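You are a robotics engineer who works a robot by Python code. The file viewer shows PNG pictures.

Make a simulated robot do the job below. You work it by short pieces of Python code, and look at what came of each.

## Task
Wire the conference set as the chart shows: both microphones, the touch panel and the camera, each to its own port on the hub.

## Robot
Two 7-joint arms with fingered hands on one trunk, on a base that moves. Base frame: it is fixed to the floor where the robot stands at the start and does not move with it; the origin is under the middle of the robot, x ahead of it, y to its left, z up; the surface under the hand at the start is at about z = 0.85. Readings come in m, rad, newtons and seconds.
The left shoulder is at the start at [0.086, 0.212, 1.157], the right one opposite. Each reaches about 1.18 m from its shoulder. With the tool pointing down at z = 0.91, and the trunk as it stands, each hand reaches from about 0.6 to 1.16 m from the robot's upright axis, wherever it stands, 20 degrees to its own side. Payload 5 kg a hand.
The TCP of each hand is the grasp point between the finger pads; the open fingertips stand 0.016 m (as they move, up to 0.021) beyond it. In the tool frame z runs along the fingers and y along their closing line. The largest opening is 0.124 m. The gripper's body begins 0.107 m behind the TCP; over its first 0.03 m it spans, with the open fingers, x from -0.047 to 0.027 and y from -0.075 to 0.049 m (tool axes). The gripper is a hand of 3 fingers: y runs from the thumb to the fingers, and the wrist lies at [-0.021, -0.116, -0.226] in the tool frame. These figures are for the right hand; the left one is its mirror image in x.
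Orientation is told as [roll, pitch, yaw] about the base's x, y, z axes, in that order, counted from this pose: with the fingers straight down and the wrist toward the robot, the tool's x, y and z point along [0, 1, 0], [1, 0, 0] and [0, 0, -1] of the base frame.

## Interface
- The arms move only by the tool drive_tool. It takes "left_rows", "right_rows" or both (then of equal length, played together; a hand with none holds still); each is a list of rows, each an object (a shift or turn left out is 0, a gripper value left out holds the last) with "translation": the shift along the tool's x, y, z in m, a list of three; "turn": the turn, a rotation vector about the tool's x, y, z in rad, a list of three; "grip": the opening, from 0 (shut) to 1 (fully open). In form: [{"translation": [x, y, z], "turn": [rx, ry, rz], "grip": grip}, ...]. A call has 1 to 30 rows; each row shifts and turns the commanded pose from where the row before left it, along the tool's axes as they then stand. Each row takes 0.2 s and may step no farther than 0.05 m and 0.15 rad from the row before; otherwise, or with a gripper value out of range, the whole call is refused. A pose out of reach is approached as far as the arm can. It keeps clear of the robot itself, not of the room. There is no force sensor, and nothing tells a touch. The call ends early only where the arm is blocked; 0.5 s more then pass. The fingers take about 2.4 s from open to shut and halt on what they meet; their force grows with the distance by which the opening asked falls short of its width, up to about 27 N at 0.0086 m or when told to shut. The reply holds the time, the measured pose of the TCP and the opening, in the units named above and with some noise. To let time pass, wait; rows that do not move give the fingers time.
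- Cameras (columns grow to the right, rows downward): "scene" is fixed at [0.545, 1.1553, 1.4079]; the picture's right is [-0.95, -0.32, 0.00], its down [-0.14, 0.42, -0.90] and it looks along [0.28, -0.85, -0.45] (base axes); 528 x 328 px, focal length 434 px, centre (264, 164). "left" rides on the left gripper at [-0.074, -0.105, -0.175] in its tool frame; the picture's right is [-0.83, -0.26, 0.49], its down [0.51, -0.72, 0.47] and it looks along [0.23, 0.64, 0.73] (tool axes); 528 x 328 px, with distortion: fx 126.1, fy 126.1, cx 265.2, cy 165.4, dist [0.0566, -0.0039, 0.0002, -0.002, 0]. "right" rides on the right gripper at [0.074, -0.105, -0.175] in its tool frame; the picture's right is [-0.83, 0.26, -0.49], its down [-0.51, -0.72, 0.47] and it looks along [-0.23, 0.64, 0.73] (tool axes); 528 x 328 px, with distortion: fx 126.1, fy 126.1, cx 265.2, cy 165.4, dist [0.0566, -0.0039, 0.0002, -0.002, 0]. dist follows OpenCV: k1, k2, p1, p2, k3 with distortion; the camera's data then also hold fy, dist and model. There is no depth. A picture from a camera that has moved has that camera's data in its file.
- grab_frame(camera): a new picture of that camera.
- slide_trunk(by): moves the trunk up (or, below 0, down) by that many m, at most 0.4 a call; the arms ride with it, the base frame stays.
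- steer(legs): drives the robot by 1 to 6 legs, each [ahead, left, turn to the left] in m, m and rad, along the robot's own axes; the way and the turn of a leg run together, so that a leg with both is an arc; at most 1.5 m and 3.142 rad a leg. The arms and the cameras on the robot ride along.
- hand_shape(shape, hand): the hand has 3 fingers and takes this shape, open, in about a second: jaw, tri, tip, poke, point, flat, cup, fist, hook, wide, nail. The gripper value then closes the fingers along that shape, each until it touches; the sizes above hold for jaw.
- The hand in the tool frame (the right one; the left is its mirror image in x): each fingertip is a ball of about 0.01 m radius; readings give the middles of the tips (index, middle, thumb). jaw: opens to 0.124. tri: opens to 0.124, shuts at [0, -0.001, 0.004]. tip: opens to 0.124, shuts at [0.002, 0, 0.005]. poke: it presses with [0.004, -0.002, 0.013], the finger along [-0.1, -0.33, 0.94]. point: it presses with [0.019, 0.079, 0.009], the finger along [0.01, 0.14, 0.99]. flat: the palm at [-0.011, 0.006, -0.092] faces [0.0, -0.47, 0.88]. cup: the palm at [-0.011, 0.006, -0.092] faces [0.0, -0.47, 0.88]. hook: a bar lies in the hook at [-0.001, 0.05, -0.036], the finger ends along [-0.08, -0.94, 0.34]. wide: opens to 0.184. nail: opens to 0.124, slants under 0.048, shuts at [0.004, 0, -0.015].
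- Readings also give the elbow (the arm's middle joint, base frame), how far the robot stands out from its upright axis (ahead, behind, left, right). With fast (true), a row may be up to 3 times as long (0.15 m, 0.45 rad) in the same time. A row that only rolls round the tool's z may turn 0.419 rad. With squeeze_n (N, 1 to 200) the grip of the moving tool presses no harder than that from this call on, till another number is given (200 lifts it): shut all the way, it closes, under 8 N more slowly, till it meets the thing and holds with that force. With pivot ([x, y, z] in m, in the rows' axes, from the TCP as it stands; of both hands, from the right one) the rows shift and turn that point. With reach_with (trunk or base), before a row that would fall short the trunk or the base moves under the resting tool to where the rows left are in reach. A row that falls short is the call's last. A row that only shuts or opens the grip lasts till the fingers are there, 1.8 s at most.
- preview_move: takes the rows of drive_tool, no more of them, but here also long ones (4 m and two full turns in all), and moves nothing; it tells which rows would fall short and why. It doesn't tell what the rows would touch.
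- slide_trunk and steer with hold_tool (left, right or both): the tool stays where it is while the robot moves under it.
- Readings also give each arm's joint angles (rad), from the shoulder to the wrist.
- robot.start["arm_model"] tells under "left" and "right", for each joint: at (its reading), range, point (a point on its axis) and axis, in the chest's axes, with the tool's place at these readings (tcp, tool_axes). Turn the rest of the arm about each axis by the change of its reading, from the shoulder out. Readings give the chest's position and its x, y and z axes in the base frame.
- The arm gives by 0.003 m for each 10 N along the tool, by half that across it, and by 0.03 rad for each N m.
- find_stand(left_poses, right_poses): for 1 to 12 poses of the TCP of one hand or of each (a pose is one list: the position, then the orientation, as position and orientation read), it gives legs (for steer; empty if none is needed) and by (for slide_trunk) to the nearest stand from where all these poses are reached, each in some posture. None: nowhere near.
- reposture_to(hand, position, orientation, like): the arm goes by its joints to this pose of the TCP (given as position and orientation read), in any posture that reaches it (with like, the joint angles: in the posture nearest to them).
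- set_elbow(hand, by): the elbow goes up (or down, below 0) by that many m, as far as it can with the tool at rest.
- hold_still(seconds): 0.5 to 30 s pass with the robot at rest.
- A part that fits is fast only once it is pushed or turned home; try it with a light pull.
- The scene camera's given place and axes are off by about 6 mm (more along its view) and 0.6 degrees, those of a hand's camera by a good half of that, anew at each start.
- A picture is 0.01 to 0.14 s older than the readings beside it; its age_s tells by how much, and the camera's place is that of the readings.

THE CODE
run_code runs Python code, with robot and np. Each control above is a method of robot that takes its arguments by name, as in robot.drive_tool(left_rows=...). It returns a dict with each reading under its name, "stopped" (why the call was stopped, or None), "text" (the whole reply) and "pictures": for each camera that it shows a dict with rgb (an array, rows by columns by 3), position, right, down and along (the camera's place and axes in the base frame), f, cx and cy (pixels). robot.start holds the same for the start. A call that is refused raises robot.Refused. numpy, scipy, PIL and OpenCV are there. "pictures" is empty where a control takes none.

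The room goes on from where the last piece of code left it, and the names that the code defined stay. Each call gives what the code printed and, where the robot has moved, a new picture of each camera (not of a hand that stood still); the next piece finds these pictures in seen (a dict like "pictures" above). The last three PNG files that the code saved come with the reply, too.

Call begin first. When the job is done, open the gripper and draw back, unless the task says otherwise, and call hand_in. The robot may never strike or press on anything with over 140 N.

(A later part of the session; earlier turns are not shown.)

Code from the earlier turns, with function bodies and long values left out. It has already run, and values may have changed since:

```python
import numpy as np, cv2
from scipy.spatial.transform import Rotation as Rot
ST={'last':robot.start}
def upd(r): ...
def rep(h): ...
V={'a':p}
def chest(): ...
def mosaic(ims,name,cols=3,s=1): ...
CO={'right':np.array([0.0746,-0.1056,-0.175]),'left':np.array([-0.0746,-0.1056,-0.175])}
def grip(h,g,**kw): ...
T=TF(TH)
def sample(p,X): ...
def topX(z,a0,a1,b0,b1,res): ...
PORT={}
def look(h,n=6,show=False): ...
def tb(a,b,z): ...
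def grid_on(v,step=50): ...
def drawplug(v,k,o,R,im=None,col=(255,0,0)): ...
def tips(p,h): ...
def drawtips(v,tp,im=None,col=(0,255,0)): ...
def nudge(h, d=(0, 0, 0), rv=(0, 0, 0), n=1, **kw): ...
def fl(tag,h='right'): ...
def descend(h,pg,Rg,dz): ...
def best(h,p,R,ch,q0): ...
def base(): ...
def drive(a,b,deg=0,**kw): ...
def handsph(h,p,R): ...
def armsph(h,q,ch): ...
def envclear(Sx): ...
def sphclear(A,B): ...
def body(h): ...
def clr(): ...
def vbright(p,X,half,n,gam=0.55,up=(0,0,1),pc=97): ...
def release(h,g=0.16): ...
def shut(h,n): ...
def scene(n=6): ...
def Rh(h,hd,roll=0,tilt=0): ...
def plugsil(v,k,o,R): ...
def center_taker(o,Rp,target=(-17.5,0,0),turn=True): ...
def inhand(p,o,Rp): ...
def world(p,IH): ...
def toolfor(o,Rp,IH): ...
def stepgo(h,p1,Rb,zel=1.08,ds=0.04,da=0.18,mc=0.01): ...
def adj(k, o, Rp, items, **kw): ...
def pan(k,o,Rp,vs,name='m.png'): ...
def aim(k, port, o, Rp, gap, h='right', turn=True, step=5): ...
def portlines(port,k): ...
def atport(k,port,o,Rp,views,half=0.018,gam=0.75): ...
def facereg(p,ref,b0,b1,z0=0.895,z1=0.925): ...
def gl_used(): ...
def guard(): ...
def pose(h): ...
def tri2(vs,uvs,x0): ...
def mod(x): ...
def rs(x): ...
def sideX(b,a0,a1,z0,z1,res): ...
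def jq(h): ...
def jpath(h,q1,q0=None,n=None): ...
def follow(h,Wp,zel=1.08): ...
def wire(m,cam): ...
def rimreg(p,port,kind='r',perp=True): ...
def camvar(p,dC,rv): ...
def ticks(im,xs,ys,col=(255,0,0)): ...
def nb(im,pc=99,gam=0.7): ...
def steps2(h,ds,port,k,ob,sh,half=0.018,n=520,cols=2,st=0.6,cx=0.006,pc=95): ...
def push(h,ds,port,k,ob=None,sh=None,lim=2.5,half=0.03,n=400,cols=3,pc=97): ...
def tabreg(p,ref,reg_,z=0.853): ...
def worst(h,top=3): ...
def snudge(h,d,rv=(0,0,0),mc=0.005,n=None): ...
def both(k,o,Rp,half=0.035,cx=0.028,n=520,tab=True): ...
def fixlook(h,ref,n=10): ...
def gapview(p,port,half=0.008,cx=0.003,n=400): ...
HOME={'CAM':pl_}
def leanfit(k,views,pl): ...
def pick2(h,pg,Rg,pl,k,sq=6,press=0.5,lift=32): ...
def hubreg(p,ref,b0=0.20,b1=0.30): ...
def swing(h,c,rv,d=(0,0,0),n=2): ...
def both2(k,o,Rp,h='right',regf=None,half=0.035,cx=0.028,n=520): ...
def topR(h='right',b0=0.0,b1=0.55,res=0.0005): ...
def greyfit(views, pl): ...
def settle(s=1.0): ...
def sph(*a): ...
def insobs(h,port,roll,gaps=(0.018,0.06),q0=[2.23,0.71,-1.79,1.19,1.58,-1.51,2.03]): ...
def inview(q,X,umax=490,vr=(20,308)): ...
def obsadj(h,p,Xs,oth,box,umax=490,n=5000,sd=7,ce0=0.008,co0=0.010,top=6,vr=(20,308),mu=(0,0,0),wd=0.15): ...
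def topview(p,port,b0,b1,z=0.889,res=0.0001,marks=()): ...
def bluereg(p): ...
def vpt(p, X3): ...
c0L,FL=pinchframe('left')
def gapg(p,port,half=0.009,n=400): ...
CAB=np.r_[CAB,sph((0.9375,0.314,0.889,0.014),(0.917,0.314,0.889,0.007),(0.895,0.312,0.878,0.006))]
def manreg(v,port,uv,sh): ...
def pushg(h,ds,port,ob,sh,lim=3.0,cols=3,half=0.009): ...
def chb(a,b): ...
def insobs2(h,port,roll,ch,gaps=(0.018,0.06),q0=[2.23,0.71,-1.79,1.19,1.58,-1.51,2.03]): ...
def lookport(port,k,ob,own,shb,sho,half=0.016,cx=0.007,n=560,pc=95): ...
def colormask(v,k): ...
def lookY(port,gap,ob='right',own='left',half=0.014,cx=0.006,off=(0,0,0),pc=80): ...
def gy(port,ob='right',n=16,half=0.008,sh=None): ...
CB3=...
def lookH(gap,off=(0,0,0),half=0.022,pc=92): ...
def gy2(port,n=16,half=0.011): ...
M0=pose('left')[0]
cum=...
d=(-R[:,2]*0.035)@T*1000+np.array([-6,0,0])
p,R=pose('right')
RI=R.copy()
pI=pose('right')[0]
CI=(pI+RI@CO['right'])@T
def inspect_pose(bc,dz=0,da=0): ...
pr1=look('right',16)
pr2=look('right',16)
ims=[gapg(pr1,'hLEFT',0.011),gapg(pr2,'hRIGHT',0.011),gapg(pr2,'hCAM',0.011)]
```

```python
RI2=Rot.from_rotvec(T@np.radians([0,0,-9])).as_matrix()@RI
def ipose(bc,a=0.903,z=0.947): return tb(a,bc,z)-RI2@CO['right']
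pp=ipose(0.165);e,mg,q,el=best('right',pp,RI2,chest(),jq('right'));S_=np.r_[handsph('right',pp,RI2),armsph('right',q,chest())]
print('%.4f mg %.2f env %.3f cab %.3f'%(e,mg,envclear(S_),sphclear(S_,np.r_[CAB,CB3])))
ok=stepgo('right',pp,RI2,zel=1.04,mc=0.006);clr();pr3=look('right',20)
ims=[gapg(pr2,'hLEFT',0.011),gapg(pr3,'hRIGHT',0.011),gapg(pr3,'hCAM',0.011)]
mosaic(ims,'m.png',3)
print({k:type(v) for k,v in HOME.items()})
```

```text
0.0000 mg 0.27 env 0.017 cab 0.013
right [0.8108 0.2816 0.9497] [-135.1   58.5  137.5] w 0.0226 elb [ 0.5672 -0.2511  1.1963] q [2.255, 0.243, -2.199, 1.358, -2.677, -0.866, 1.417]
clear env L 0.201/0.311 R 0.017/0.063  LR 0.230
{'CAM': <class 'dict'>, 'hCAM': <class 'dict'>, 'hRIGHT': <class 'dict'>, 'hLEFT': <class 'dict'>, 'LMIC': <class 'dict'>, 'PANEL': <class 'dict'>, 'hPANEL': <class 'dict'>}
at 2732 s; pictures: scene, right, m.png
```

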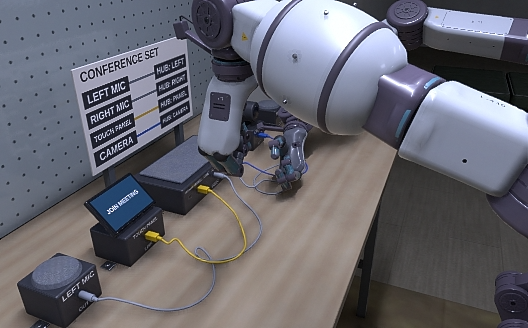

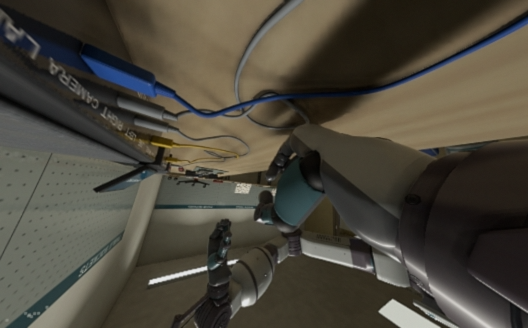

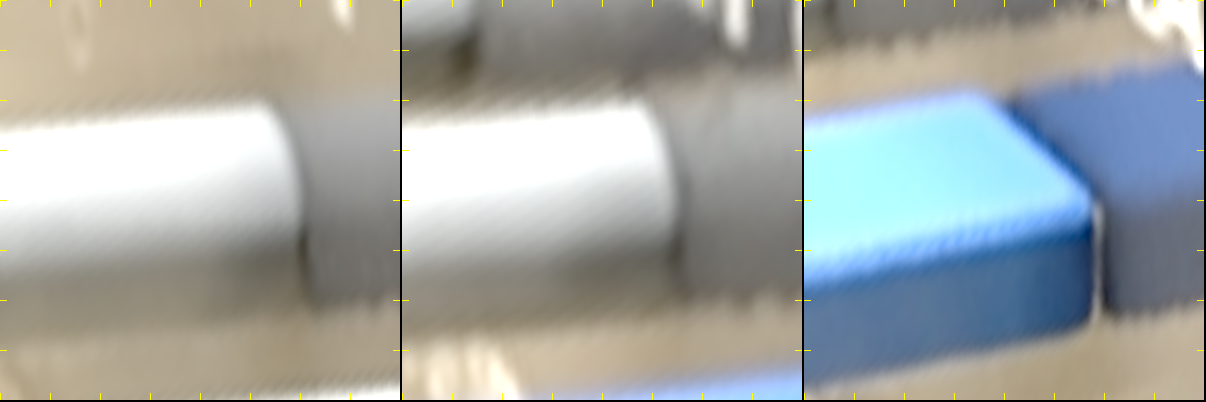

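```python
ps=scene(4)
for uv in ((425,130),(527,140)):
    d=ps['along']+ps['right']*(uv[0]-ps['cx'])/ps['f']+ps['down']*(uv[1]-ps['cy'])/ps['f'];print(((ps['position']-d*ps['position'][2]/d[2])@T).round(2))
print(ST['last']['stands out'])
p,R=pose('right');stepgo('right',p+T@[-0.03,0,0.05],R,zel=1.06)
drive(0.03,-0.10);clr()
ok=stepgo('right',ipose(-0.037),RI2,zel=1.04,mc=0.008);clr();pr4=look('right',20)
mosaic([gapg(pr3,'hCAM',0.011),gapg(pr4,'CAM',0.011),grid_on(vbright(pr4,T@(PORT['CAM']+[-0.02,0,0.005]),0.045,400,0.7,pc=95))],'m.png',3)
```

```text
[ 0.54 -2.46 -0.  ]
[-0.23 -2.56  0.  ]
[0.897, 0.284, 0.717, 0.393]
right [0.7812 0.2832 0.9998] [-135.    58.4  137.2] w 0.0226 elb [ 0.5543 -0.2732  1.2337] q [2.34, 0.291, -2.187, 1.499, -2.648, -0.792, 1.431]
base [ 0.0261 -0.104   0.1233] [0.0862, -0.1072, 1.1721]
clear env L 0.208/0.332 R 0.066/0.111  LR 0.210
right [0.7948 0.0805 0.9481] [-135.    58.4  136.9] w 0.0226 elb [ 0.5462 -0.446   1.196 ] q [2.258, 0.248, -2.211, 1.349, -2.662, -0.871, 1.41]
clear env L 0.207/0.332 R 0.016/0.062  LR 0.238
at 2742 s; pictures: scene, right, left, m.png
```

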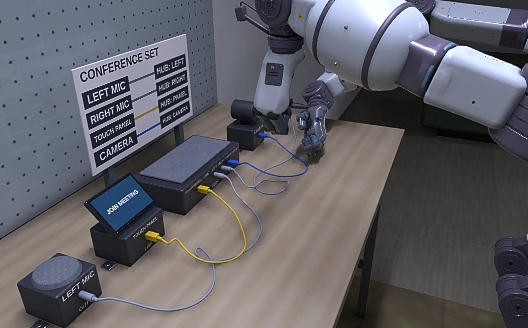

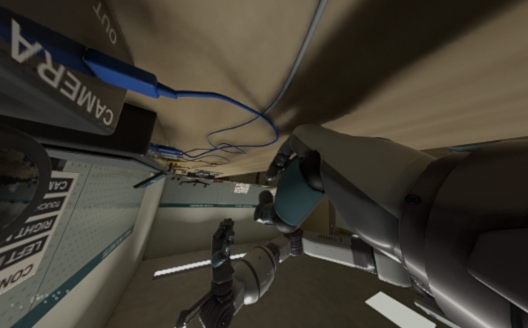

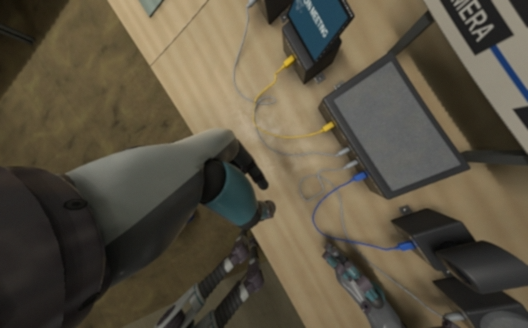

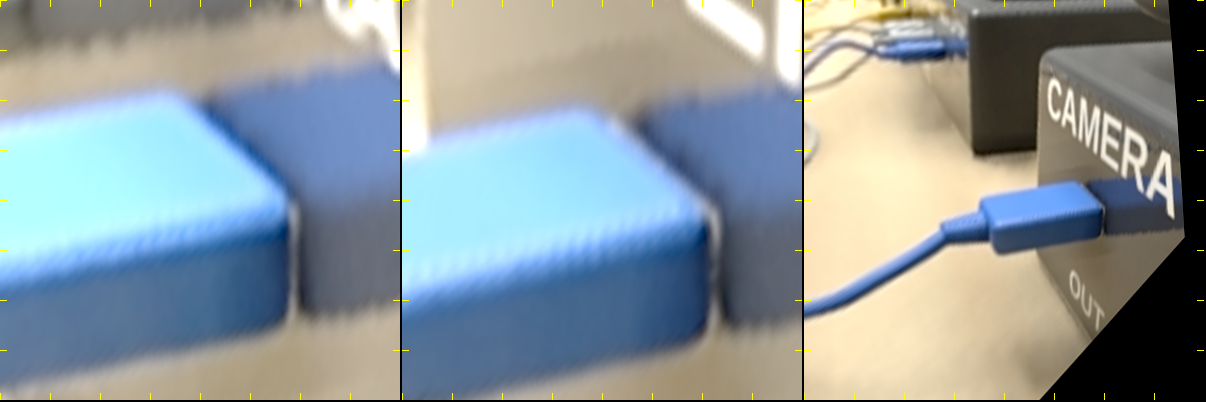

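```python
p,R=pose('right');stepgo('right',p+T@[-0.025,0,0.035],R,zel=1.06)
drive(0.03,-0.262);clr()
ok=stepgo('right',ipose(-0.205,z=0.935),RI2,zel=1.04,mc=0.008);clr();pr5=look('right',20);HOME['RMIC']=pr5
mosaic([gapg(pr5,'RMIC',0.011),grid_on(vbright(pr5,T@(PORT['RMIC']+[-0.02,0,0.005]),0.045,400,0.7,pc=95))],'m.png',2)
```

```text
right [0.7717 0.0822 0.9833] [-135.    58.4  137. ] w 0.0226 elb [ 0.5387 -0.4656  1.2248] q [2.321, 0.288, -2.203, 1.466, -2.644, -0.815, 1.415]
base [ 0.0289 -0.2595  0.1233] [0.0764, -0.2662, 1.1717]
clear env L 0.207/0.332 R 0.051/0.095  LR 0.221
NOT MOVED hand clearance 0.005
clear env L 0.207/0.332 R 0.051/0.095  LR 0.221
at 2748 s; pictures: scene, right, left, m.png
```

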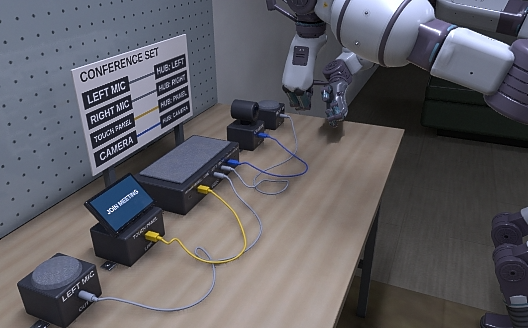

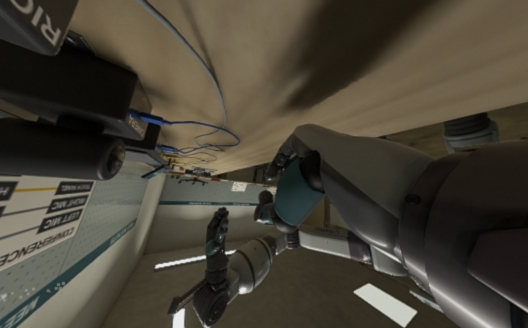

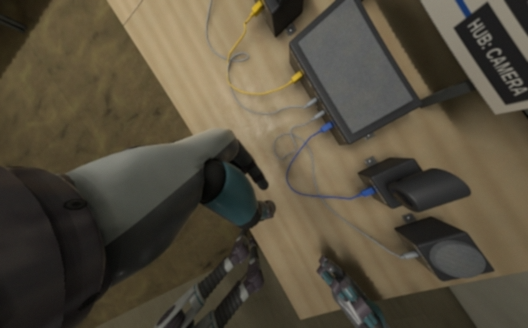

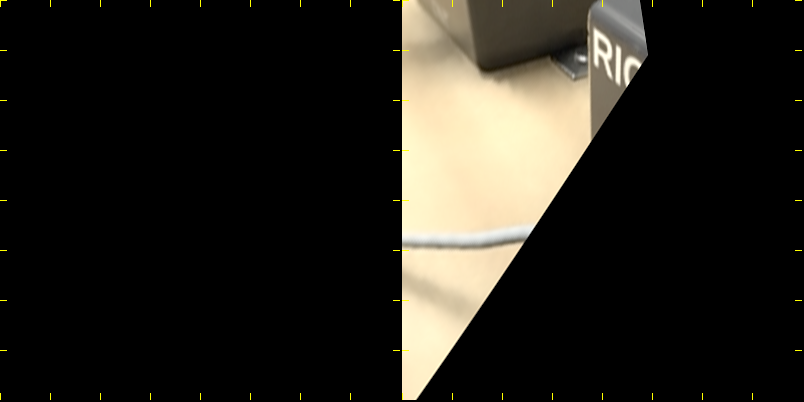

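```python
ok=stepgo('right',ipose(-0.215),RI2,zel=1.04,mc=0.008);clr();pr5=look('right',20);HOME['RMIC']=pr5
mosaic([gapg(pr5,'RMIC',0.011),grid_on(vbright(pr5,T@(PORT['RMIC']+[-0.02,0,0.005]),0.045,400,0.7,pc=95))],'m.png',2)
```

```text
right [ 0.7789 -0.0975  0.9491] [-135.1   58.4  137. ] w 0.0226 elb [ 0.5298 -0.624   1.2047] q [2.272, 0.284, -2.227, 1.386, -2.662, -0.88, 1.396]
clear env L 0.207/0.331 R 0.017/0.061  LR 0.255
at 2751 s; pictures: scene, right, m.png
```

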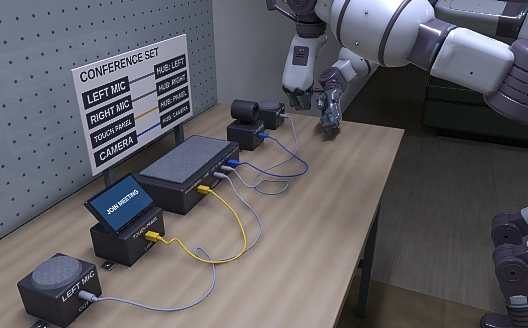

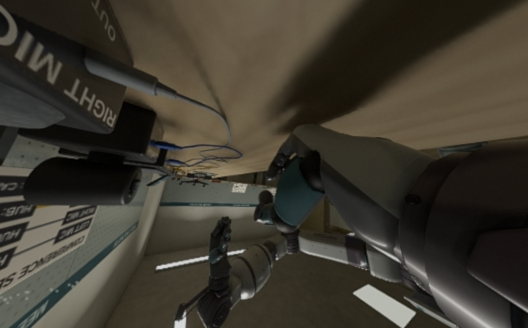

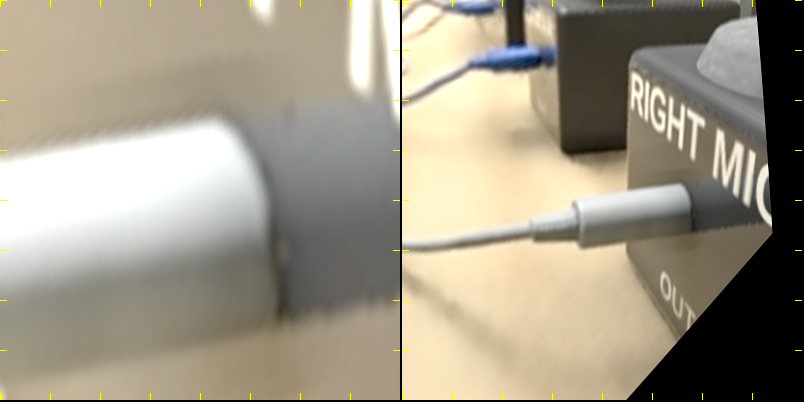

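```python
ok=stepgo('right',ipose(-0.13,a=0.895,z=0.96),RI2,zel=1.04,mc=0.008)
ok=stepgo('right',ipose(-0.032),RI2,zel=1.04,mc=0.008);clr()
pr=look('right',20);X=T@PORT['CAM'];oP=X.copy();RP=T.copy()
Rn=Rh('left',0,-30,0)@FL.T;pn=T@(PORT['CAM']+[-0.0245-0.009,-0.002,0.001])-Rn@c0L
e,mg,q,el=best('left',pn,Rn,chest(),jq('left'));S_=np.r_[handsph('left',pn,Rn),armsph('left',q,chest())]
print('%.4f mg %.2f env %.3f right %.3f'%(e,mg,envclear(S_),sphclear(S_,body('right'))))
ok=stepgo('left',pn+T@[-0.03,0.05,0.09],Rn,zel=1.06);clr()
ok=ok and stepgo('left',pn-Rn[:,2]*0.03,Rn,mc=0.004,ds=0.02);clr()
shL=np.zeros(3)
v1=vbright(pr,X-T@[0.012,0,0],0.025,520,0.7,pc=95)
pl_=look('left',10);v2=vbright(pl_,X-T@[0.028,0,0],0.035,520,0.7,pc=97)
mosaic([grid_on(drawplug(v1,'b',oP,RP)),grid_on(drawtips(v2,tips(pl_,'left'),drawplug(v2,'b',oP,RP)))],'m.png',2)
```

```text
right [ 0.7766 -0.0104  0.9618] [-135.    58.4  137.2] w 0.0226 elb [ 0.5437 -0.5626  1.2032] q [2.265, 0.155, -2.19, 1.332, -2.615, -0.808, 1.419]
right [0.7958 0.081  0.9512] [-135.    58.4  137.1] w 0.0226 elb [ 0.5544 -0.4729  1.1733] q [2.215, -0.03, -2.173, 1.122, -2.602, -0.813, 1.478]
clear env L 0.206/0.330 R 0.018/0.062  LR 0.115
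0.0000 mg 0.45 env 0.011 right 0.048
left [0.8941 0.0527 0.9858] [ 1.9 27.3 89.7] w 0.0231 elb [0.4821 0.2465 1.2027] q [2.251, 0.831, -1.599, 1.278, 1.496, -1.756, 2.059]
clear env L 0.056/0.165 R 0.017/0.062  LR 0.045
left [0.918  0.0083 0.9195] [ 2.1 26.9 89.8] w 0.0231 elb [0.5135 0.2104 1.1744] q [2.161, 0.742, -1.592, 1.213, 1.454, -1.691, 2.091]
clear env L 0.015/0.094 R 0.017/0.064  LR 0.055
at 2770 s; pictures: scene, right, left, m.png
```

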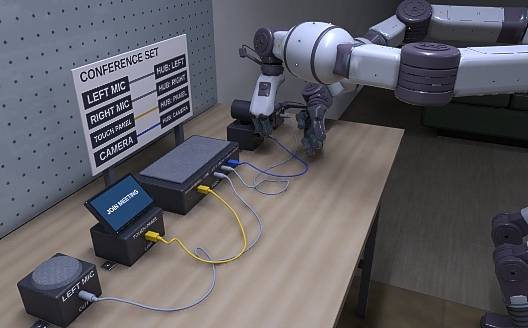

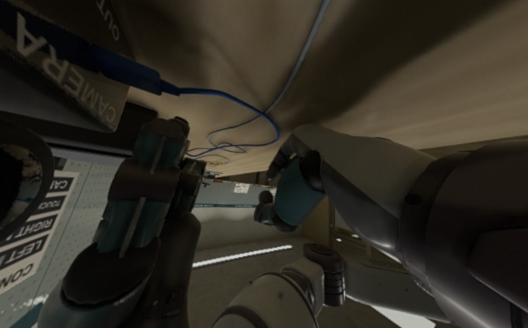

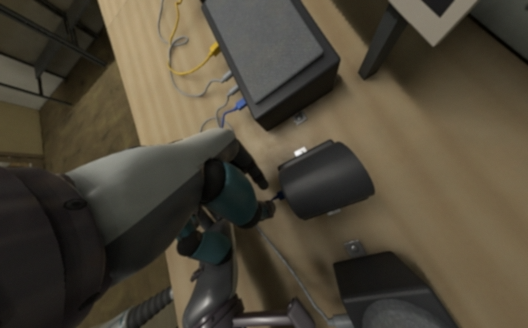

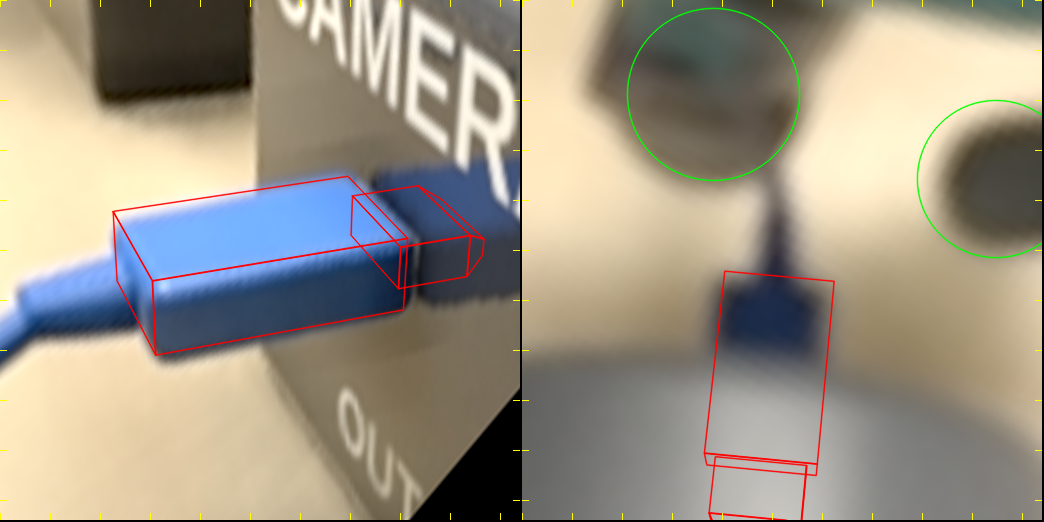

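```python
pn=T@(PORT['CAM']+[-0.0245-0.009,-0.0012,0.0003])-Rn@c0L
grip('left',0.15)
stepgo('left',pn-Rn[:,2]*0.012,Rn,mc=0.003,ds=0.015);descend('left',pn,Rn,0);clr();worst('left')
_=both2('b',oP,RP,h='left')
```

```text
left [0.9208 0.0027 0.9042] [ 1.9 27.4 89.8] w 0.0169 elb [0.5138 0.2053 1.1631] q [2.138, 0.731, -1.587, 1.206, 1.449, -1.669, 2.096]
descend 0 [ 0.4 -1.6 -0.3] [-0.09 -0.2  -0.39]
clear env L 0.010/0.070 R 0.017/0.064  LR 0.048
left (np.float64(0.01), 'box', 9, 'sph', 4, [0.911, 0.12, 0.986], np.float64(0.042))
left (np.float64(0.0114), 'box', 2, 'sph', 7, [0.911, 0.113, 0.911], np.float64(0.028))
left (np.float64(0.0224), 'box', 0, 'sph', 12, [0.916, 0.074, 0.895], np.float64(0.022))
tips-plug [[-33.2, 14.2, -8.8], [-33.2, -20.5, 9.2]]
at 2775 s; pictures: scene, left, m.png
```

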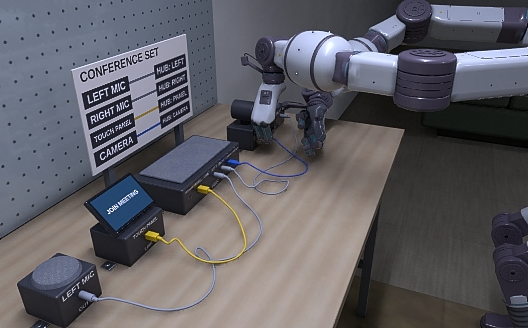

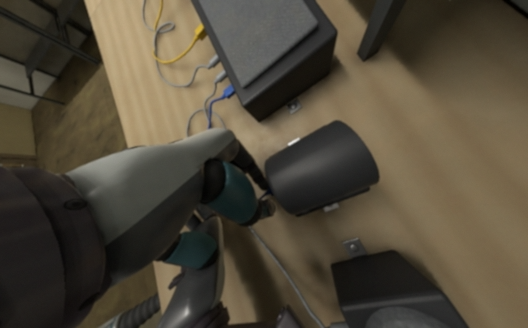

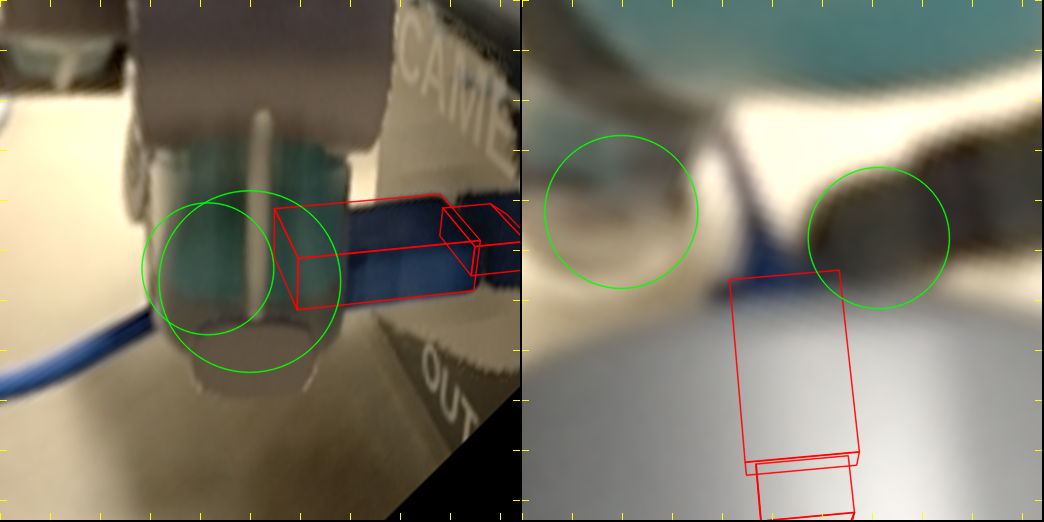

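```python
nudge('left',[-0.5,2.0,0.5]);settle(0.5)
shut('left',7);fl('shut','left')
ims=[];M0=pose('left')[0];cum=np.zeros(3)
for d in ([3,0,0.3],[2.5,0,0.5],[1.5,-0.5,0.5],[1,0,0]):
    nudge('left',d,n=2);settle(1.0);cum+=d;print(cum,((pose('left')[0]-M0)@T*1000).round(1),ST['last']['left_grip_width']);fl('','left');ims.append(gy2('CAM'))
mosaic(ims,'m.png',2)
```

```text
shut 2778.4 w 0.0 gap 22.3 [[-3.1, 10.7, 5.9], [13.4, -5.0, -64.3], [0.4, -11.3, 4.3]]
[3.  0.  0.3] [0.9 1.1 0.9] 0.0
 2780.3 w 0.0 gap 20.6 [[-3.1, 10.7, 5.9], [13.4, -2.8, -70.5], [1.2, -9.4, 4.5]]
[5.5 0.  0.8] [1.6 2.4 0. ] 0.0
 2781.9 w 0.0 gap 21.7 [[-3.1, 10.7, 5.9], [13.4, -2.8, -70.5], [2.3, -10.2, 3.4]]
[ 7.  -0.5  1.3] [1.9 2.2 0.3] 0.0
 2783.5 w 0.0 gap 21.7 [[-3.1, 10.7, 5.9], [13.4, -2.8, -70.5], [2.3, -10.2, 3.4]]
[ 8.  -0.5  1.3] [1.9 2.2 0.4] 0.0
 2784.9 w 0.0 gap 21.7 [[-3.1, 10.7, 5.9], [13.4, -2.8, -70.5], [2.3, -10.2, 3.4]]
at 2785 s; pictures: scene, left, m.png
```

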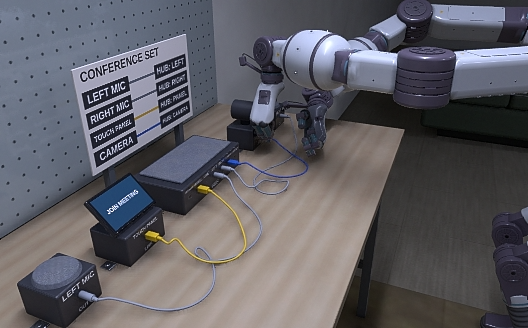

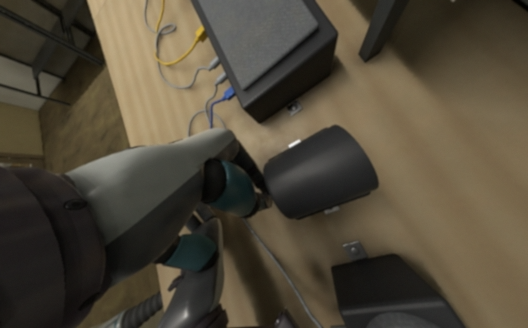

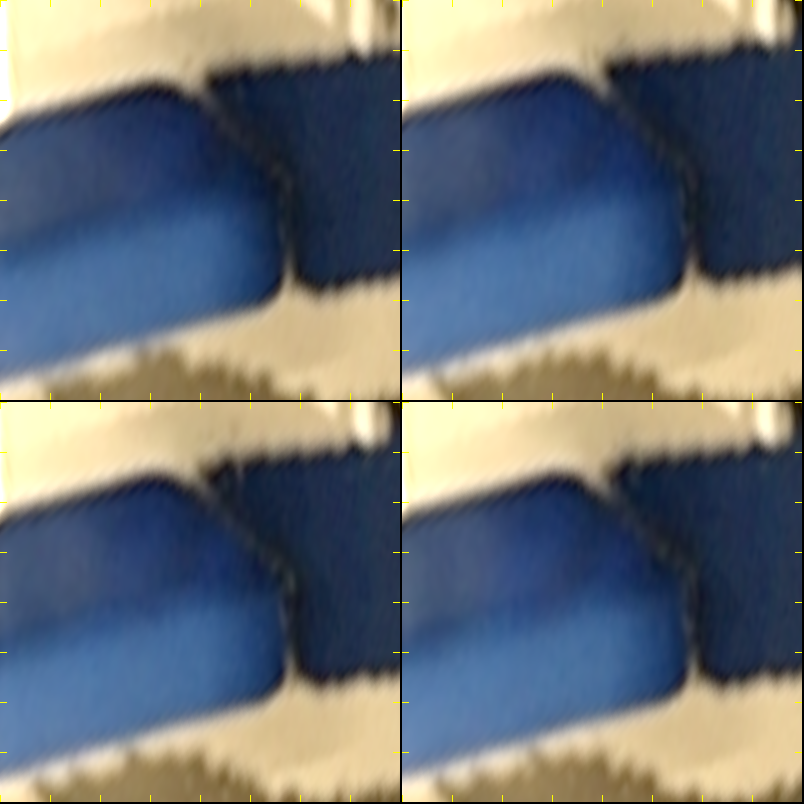

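```python
ims=[]
for d in ([-1,0,1.5],[0,0,1.5],[0,0,1.2],[0,0,0.8]):
    nudge('left',d,n=2);settle(1.0);cum+=d;print(cum,((pose('left')[0]-M0)@T*1000).round(1),ST['last']['left_grip_width']);fl('','left');ims.append(gy2('CAM'))
mosaic(ims,'m.png',2)
```

```text
[ 7.  -0.5  2.8] [2.9 2.4 2.1] 0.0
 2786.6 w 0.0 gap 21.7 [[-3.1, 10.7, 5.9], [13.4, -2.8, -70.5], [2.3, -10.2, 3.4]]
[ 7.  -0.5  4.3] [1.9 1.3 3.5] 0.0
 2788.3 w 0.0 gap 21.3 [[-2.7, 10.4, 5.8], [13.4, -2.8, -70.5], [2.3, -10.2, 3.4]]
[ 7.  -0.5  5.5] [1.3 1.  4.2] 0.0
 2789.9 w 0.0 gap 23.5 [[-2.8, 12.6, 6.0], [13.4, -2.8, -70.5], [2.3, -10.2, 3.4]]
[ 7.  -0.5  6.3] [1.1 0.8 4.7] 0.0
 2791.4 w 0.0 gap 23.5 [[-2.8, 12.6, 6.0], [13.4, -2.8, -70.5], [2.3, -10.2, 3.4]]
at 2791 s; pictures: scene, left, m.png
```

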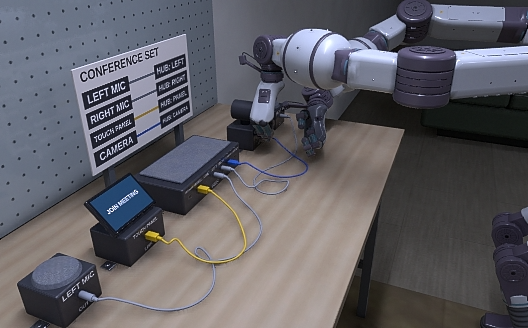

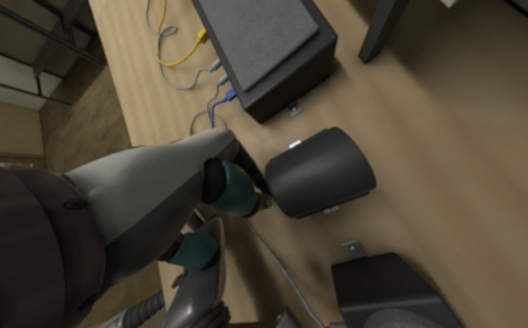

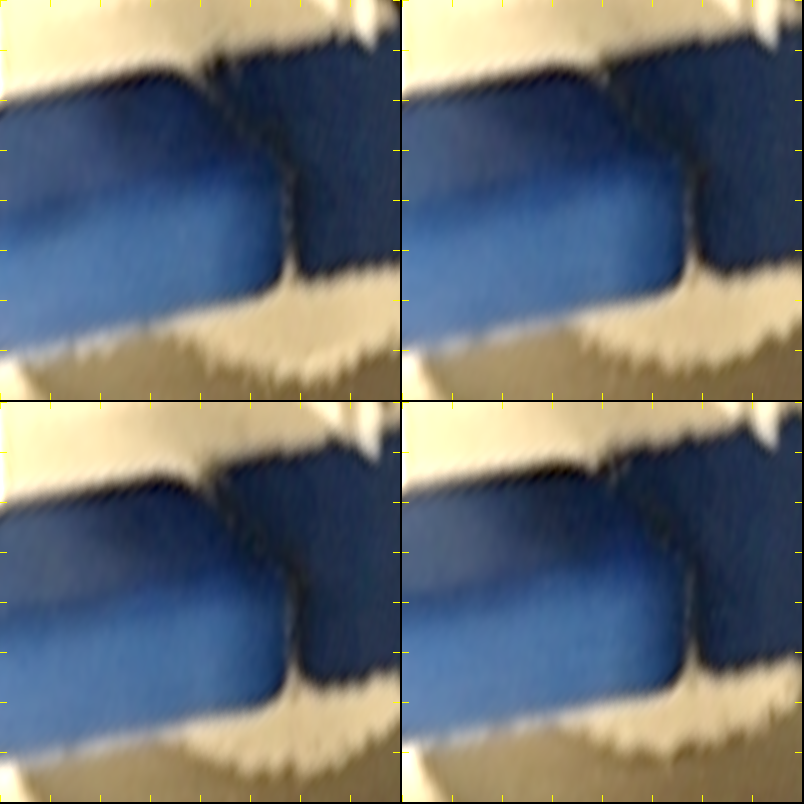

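```python
nudge('left',[-3.5,0,-0.8],n=2);settle(0.6);release('left',0.17)
p,R=pose('left');d=(-R[:,2]*0.035)@T*1000+np.array([-8,0,0]);print(snudge('left',d,mc=0.003));settle(0.4)
p,R=pose('left');stepgo('left',p+T@[-0.03,0.05,0.07],R,mc=0.005);clr()
pr6=look('right',20);HOME['CAM']=pr6
mosaic([gapg(pr3,'hCAM',0.011),gapg(pr4,'CAM',0.011),gapg(pr6,'CAM',0.011)],'m.png',3)
```

```text
True
left [0.8884 0.0669 0.9999] [ 2.3 27.2 89.5] w 0.0215 elb [0.4781 0.2523 1.1982] q [2.248, 0.853, -1.543, 1.281, 1.473, -1.805, 2.028]
clear env L 0.068/0.185 R 0.017/0.062  LR 0.046
at 2802 s; pictures: scene, left, m.png
```

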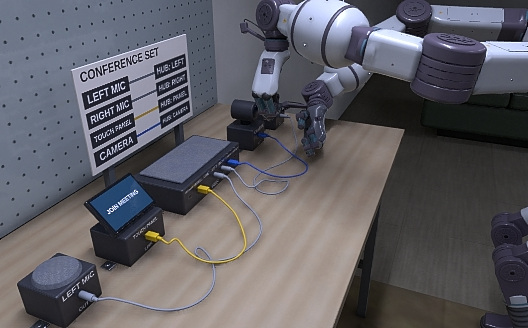

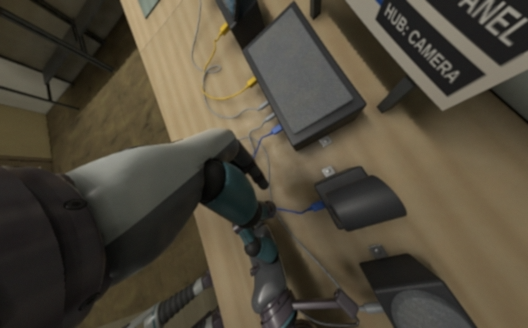

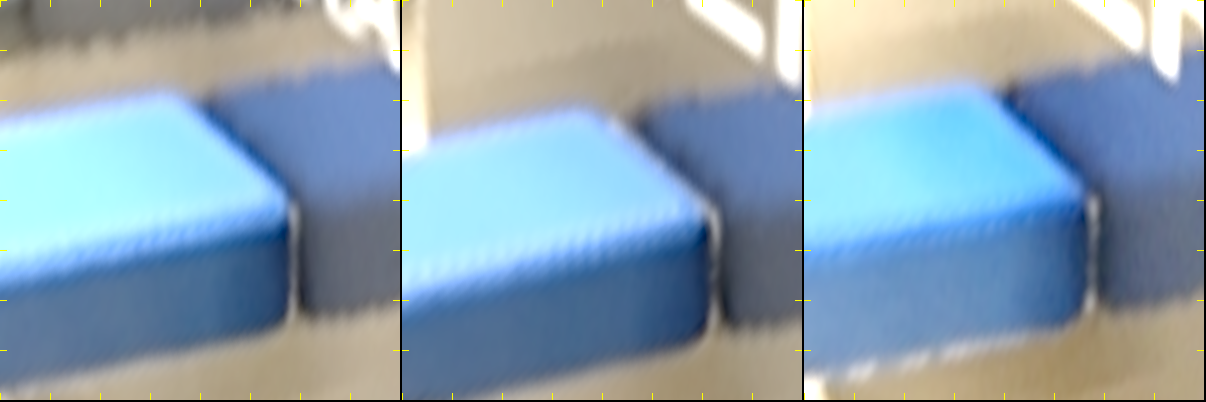

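```python
stepgo('left',tb(0.76,0.24,1.10),Rh('left',0,-40),zel=1.08)
p,R=pose('right');stepgo('right',p+T@[-0.02,0,0.06],R,zel=1.06);clr()
drive(0.03,0.30);clr()
ok=stepgo('right',ipose(0.485,a=0.90,z=0.975),RI2,zel=1.04,mc=0.01);clr();pr7=look('right',24)
p,R=pose('right');stepgo('right',p+T@[-0.015,0,0.02],R,zel=1.06)
drive(0.03,0.48);clr()
ok=stepgo('right',ipose(0.665,a=0.895,z=0.975),RI2,zel=1.04,mc=0.01);clr();pr8=look('right',24)
mosaic([gapg(pr7,'PANEL',0.013),gapg(pr8,'LMIC',0.013)],'m.png',2)
```

```text
left [0.7772 0.1762 1.1015] [ 0.2 39.9 85.5] w 0.0215 elb [0.3567 0.3513 1.2073] q [2.339, 1.171, -1.44, 1.45, 1.665, -1.883, 1.878]
right [0.7764 0.0872 1.011 ] [-135.2   58.4  137.1] w 0.0226 elb [ 0.553  -0.4894  1.2195] q [2.313, 0.003, -2.149, 1.246, -2.567, -0.756, 1.501]
clear env L 0.231/0.341 R 0.070/0.122  LR 0.089
base [0.0269 0.2881 0.2379] [0.1211, 0.2811, 1.1678]
clear env L 0.230/0.340 R 0.071/0.122  LR 0.091
right [0.8363 0.6006 0.9772] [-135.1   58.4  137.3] w 0.0226 elb [0.6014 0.0473 1.2016] q [2.272, 0.035, -2.182, 1.21, -2.585, -0.813, 1.473]
clear env L 0.228/0.340 R 0.039/0.088  LR 0.139
right [0.82   0.6031 0.9986] [-135.1   58.5  137.2] w 0.0226 elb [0.596  0.0382 1.2208] q [2.311, 0.059, -2.168, 1.288, -2.567, -0.768, 1.47]
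base [0.0276 0.4801 0.1806] [0.1405, 0.4719, 1.1676]
clear env L 0.229/0.340 R 0.044/0.105  LR 0.122
right [0.8472 0.781  0.9783] [-135.1   58.5  137.1] w 0.0226 elb [0.6166 0.2197 1.2078] q [2.285, 0.065, -2.182, 1.264, -2.576, -0.794, 1.452]
clear env L 0.229/0.340 R 0.035/0.090  LR 0.144
at 2826 s; pictures: scene, right, left, m.png
```

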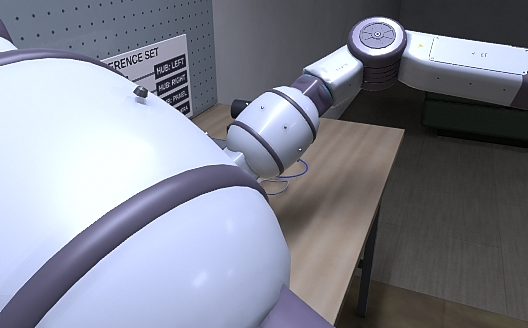

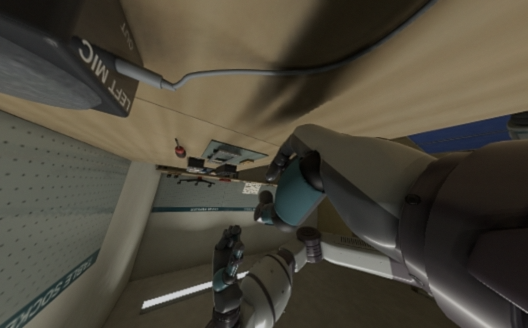

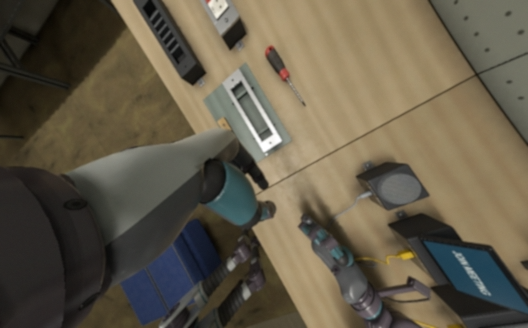

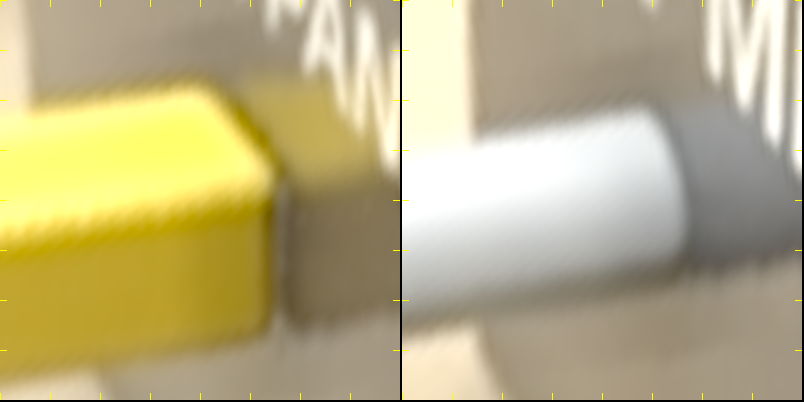

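```python
p,R=pose('right');stepgo('right',p+T@[-0.04,-0.08,0.07],R,zel=1.08)
p,R=pose('right');stepgo('right',p+T@[-0.02,-0.24,0.08],R,zel=1.08);clr()
drive(0.03,0.0);clr()
stepgo('left',tb(0.76,0.36,1.16),Rh('left',0,-35),zel=1.08);pTop=look('left',12)
for h in ('left','right'):
    upd(robot.hand_shape(shape='jaw',hand=h));grip(h,1.0);settle(1.0)
drive(-0.2,0.0);clr();settle(3)
ps=scene(10)
Xt=topX(0.865,0.62,1.05,-0.2,0.9,0.0009)
mosaic([nb(sample(pTop,Xt),99,0.8)],'m.png',1)
mosaic([ps['rgb'][20:328,0:400]],'m2.png',1,s=3)
rep('left');rep('right')
```

```text
right [0.7969 0.7036 1.0476] [-135.1   58.5  137.1] w 0.0226 elb [0.5861 0.1289 1.277 ] q [2.436, 0.258, -2.189, 1.559, -2.557, -0.742, 1.438]
right [0.7587 0.4683 1.1267] [-135.1   58.5  137. ] w 0.0226 elb [ 0.4665 -0.0396  1.3439] q [2.693, 0.658, -2.372, 1.78, -2.7, -0.969, 1.52]
clear env L 0.229/0.340 R 0.194/0.238  LR 0.406
base [0.0347 0.0141 0.5817] [0.1057, 0.0105, 1.1669]
clear env L 0.210/0.327 R 0.190/0.232  LR 0.406
left [0.7865 0.2951 1.1614] [-0.1 34.8 85.1] w 0.0214 elb [0.4343 0.5835 1.2648] q [2.517, 1.0, -1.553, 1.614, 1.765, -1.916, 2.204]
base [-0.199  -0.0001  0.4098] [-0.1302, 0.016, 1.1691]
clear env L 0.292/0.453 R 0.205/0.242  LR 0.251
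left [0.5511 0.3017 1.1616] [-0.1 34.8 85.1] w 0.1159 elb [0.1989 0.5854 1.2664] q [2.517, 1.0, -1.553, 1.613, 1.765, -1.918, 2.203]
right [0.4891 0.0136 1.1263] [-135.    58.5  137.2] w 0.1176 elb [ 0.197  -0.4965  1.3426] q [2.693, 0.658, -2.372, 1.782, -2.7, -0.969, 1.52]
at 2859 s; pictures: scene, right, left, m.png, m2.png
```

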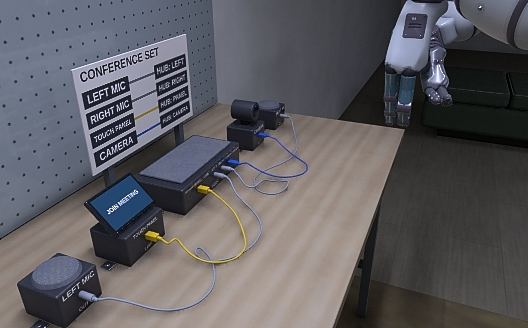

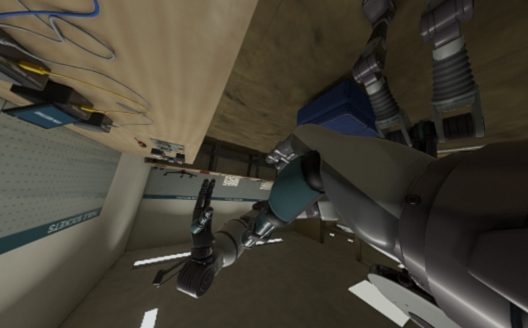

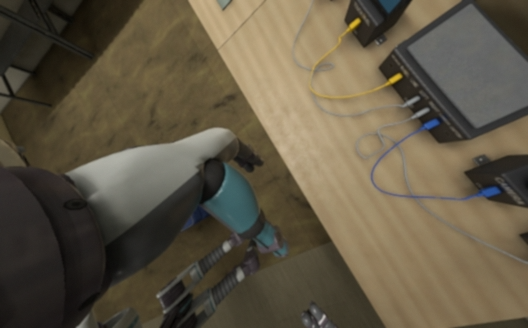

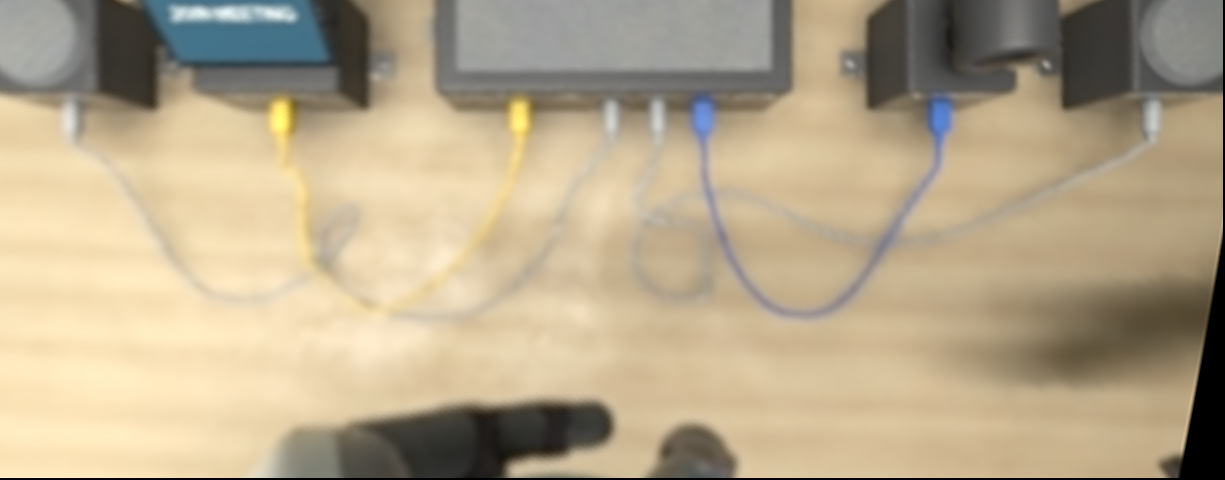

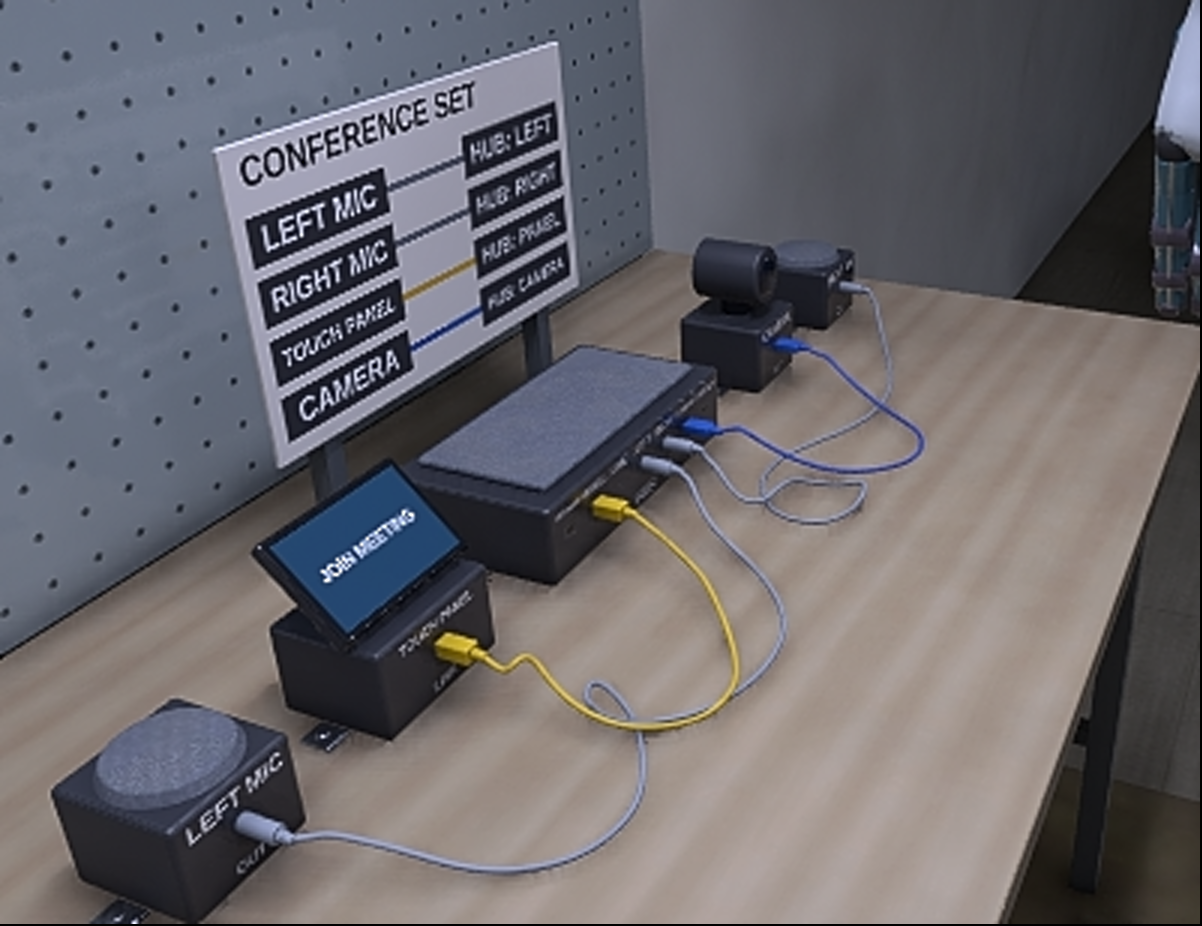

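Request:
hand_in()

```text
Handed in.
```

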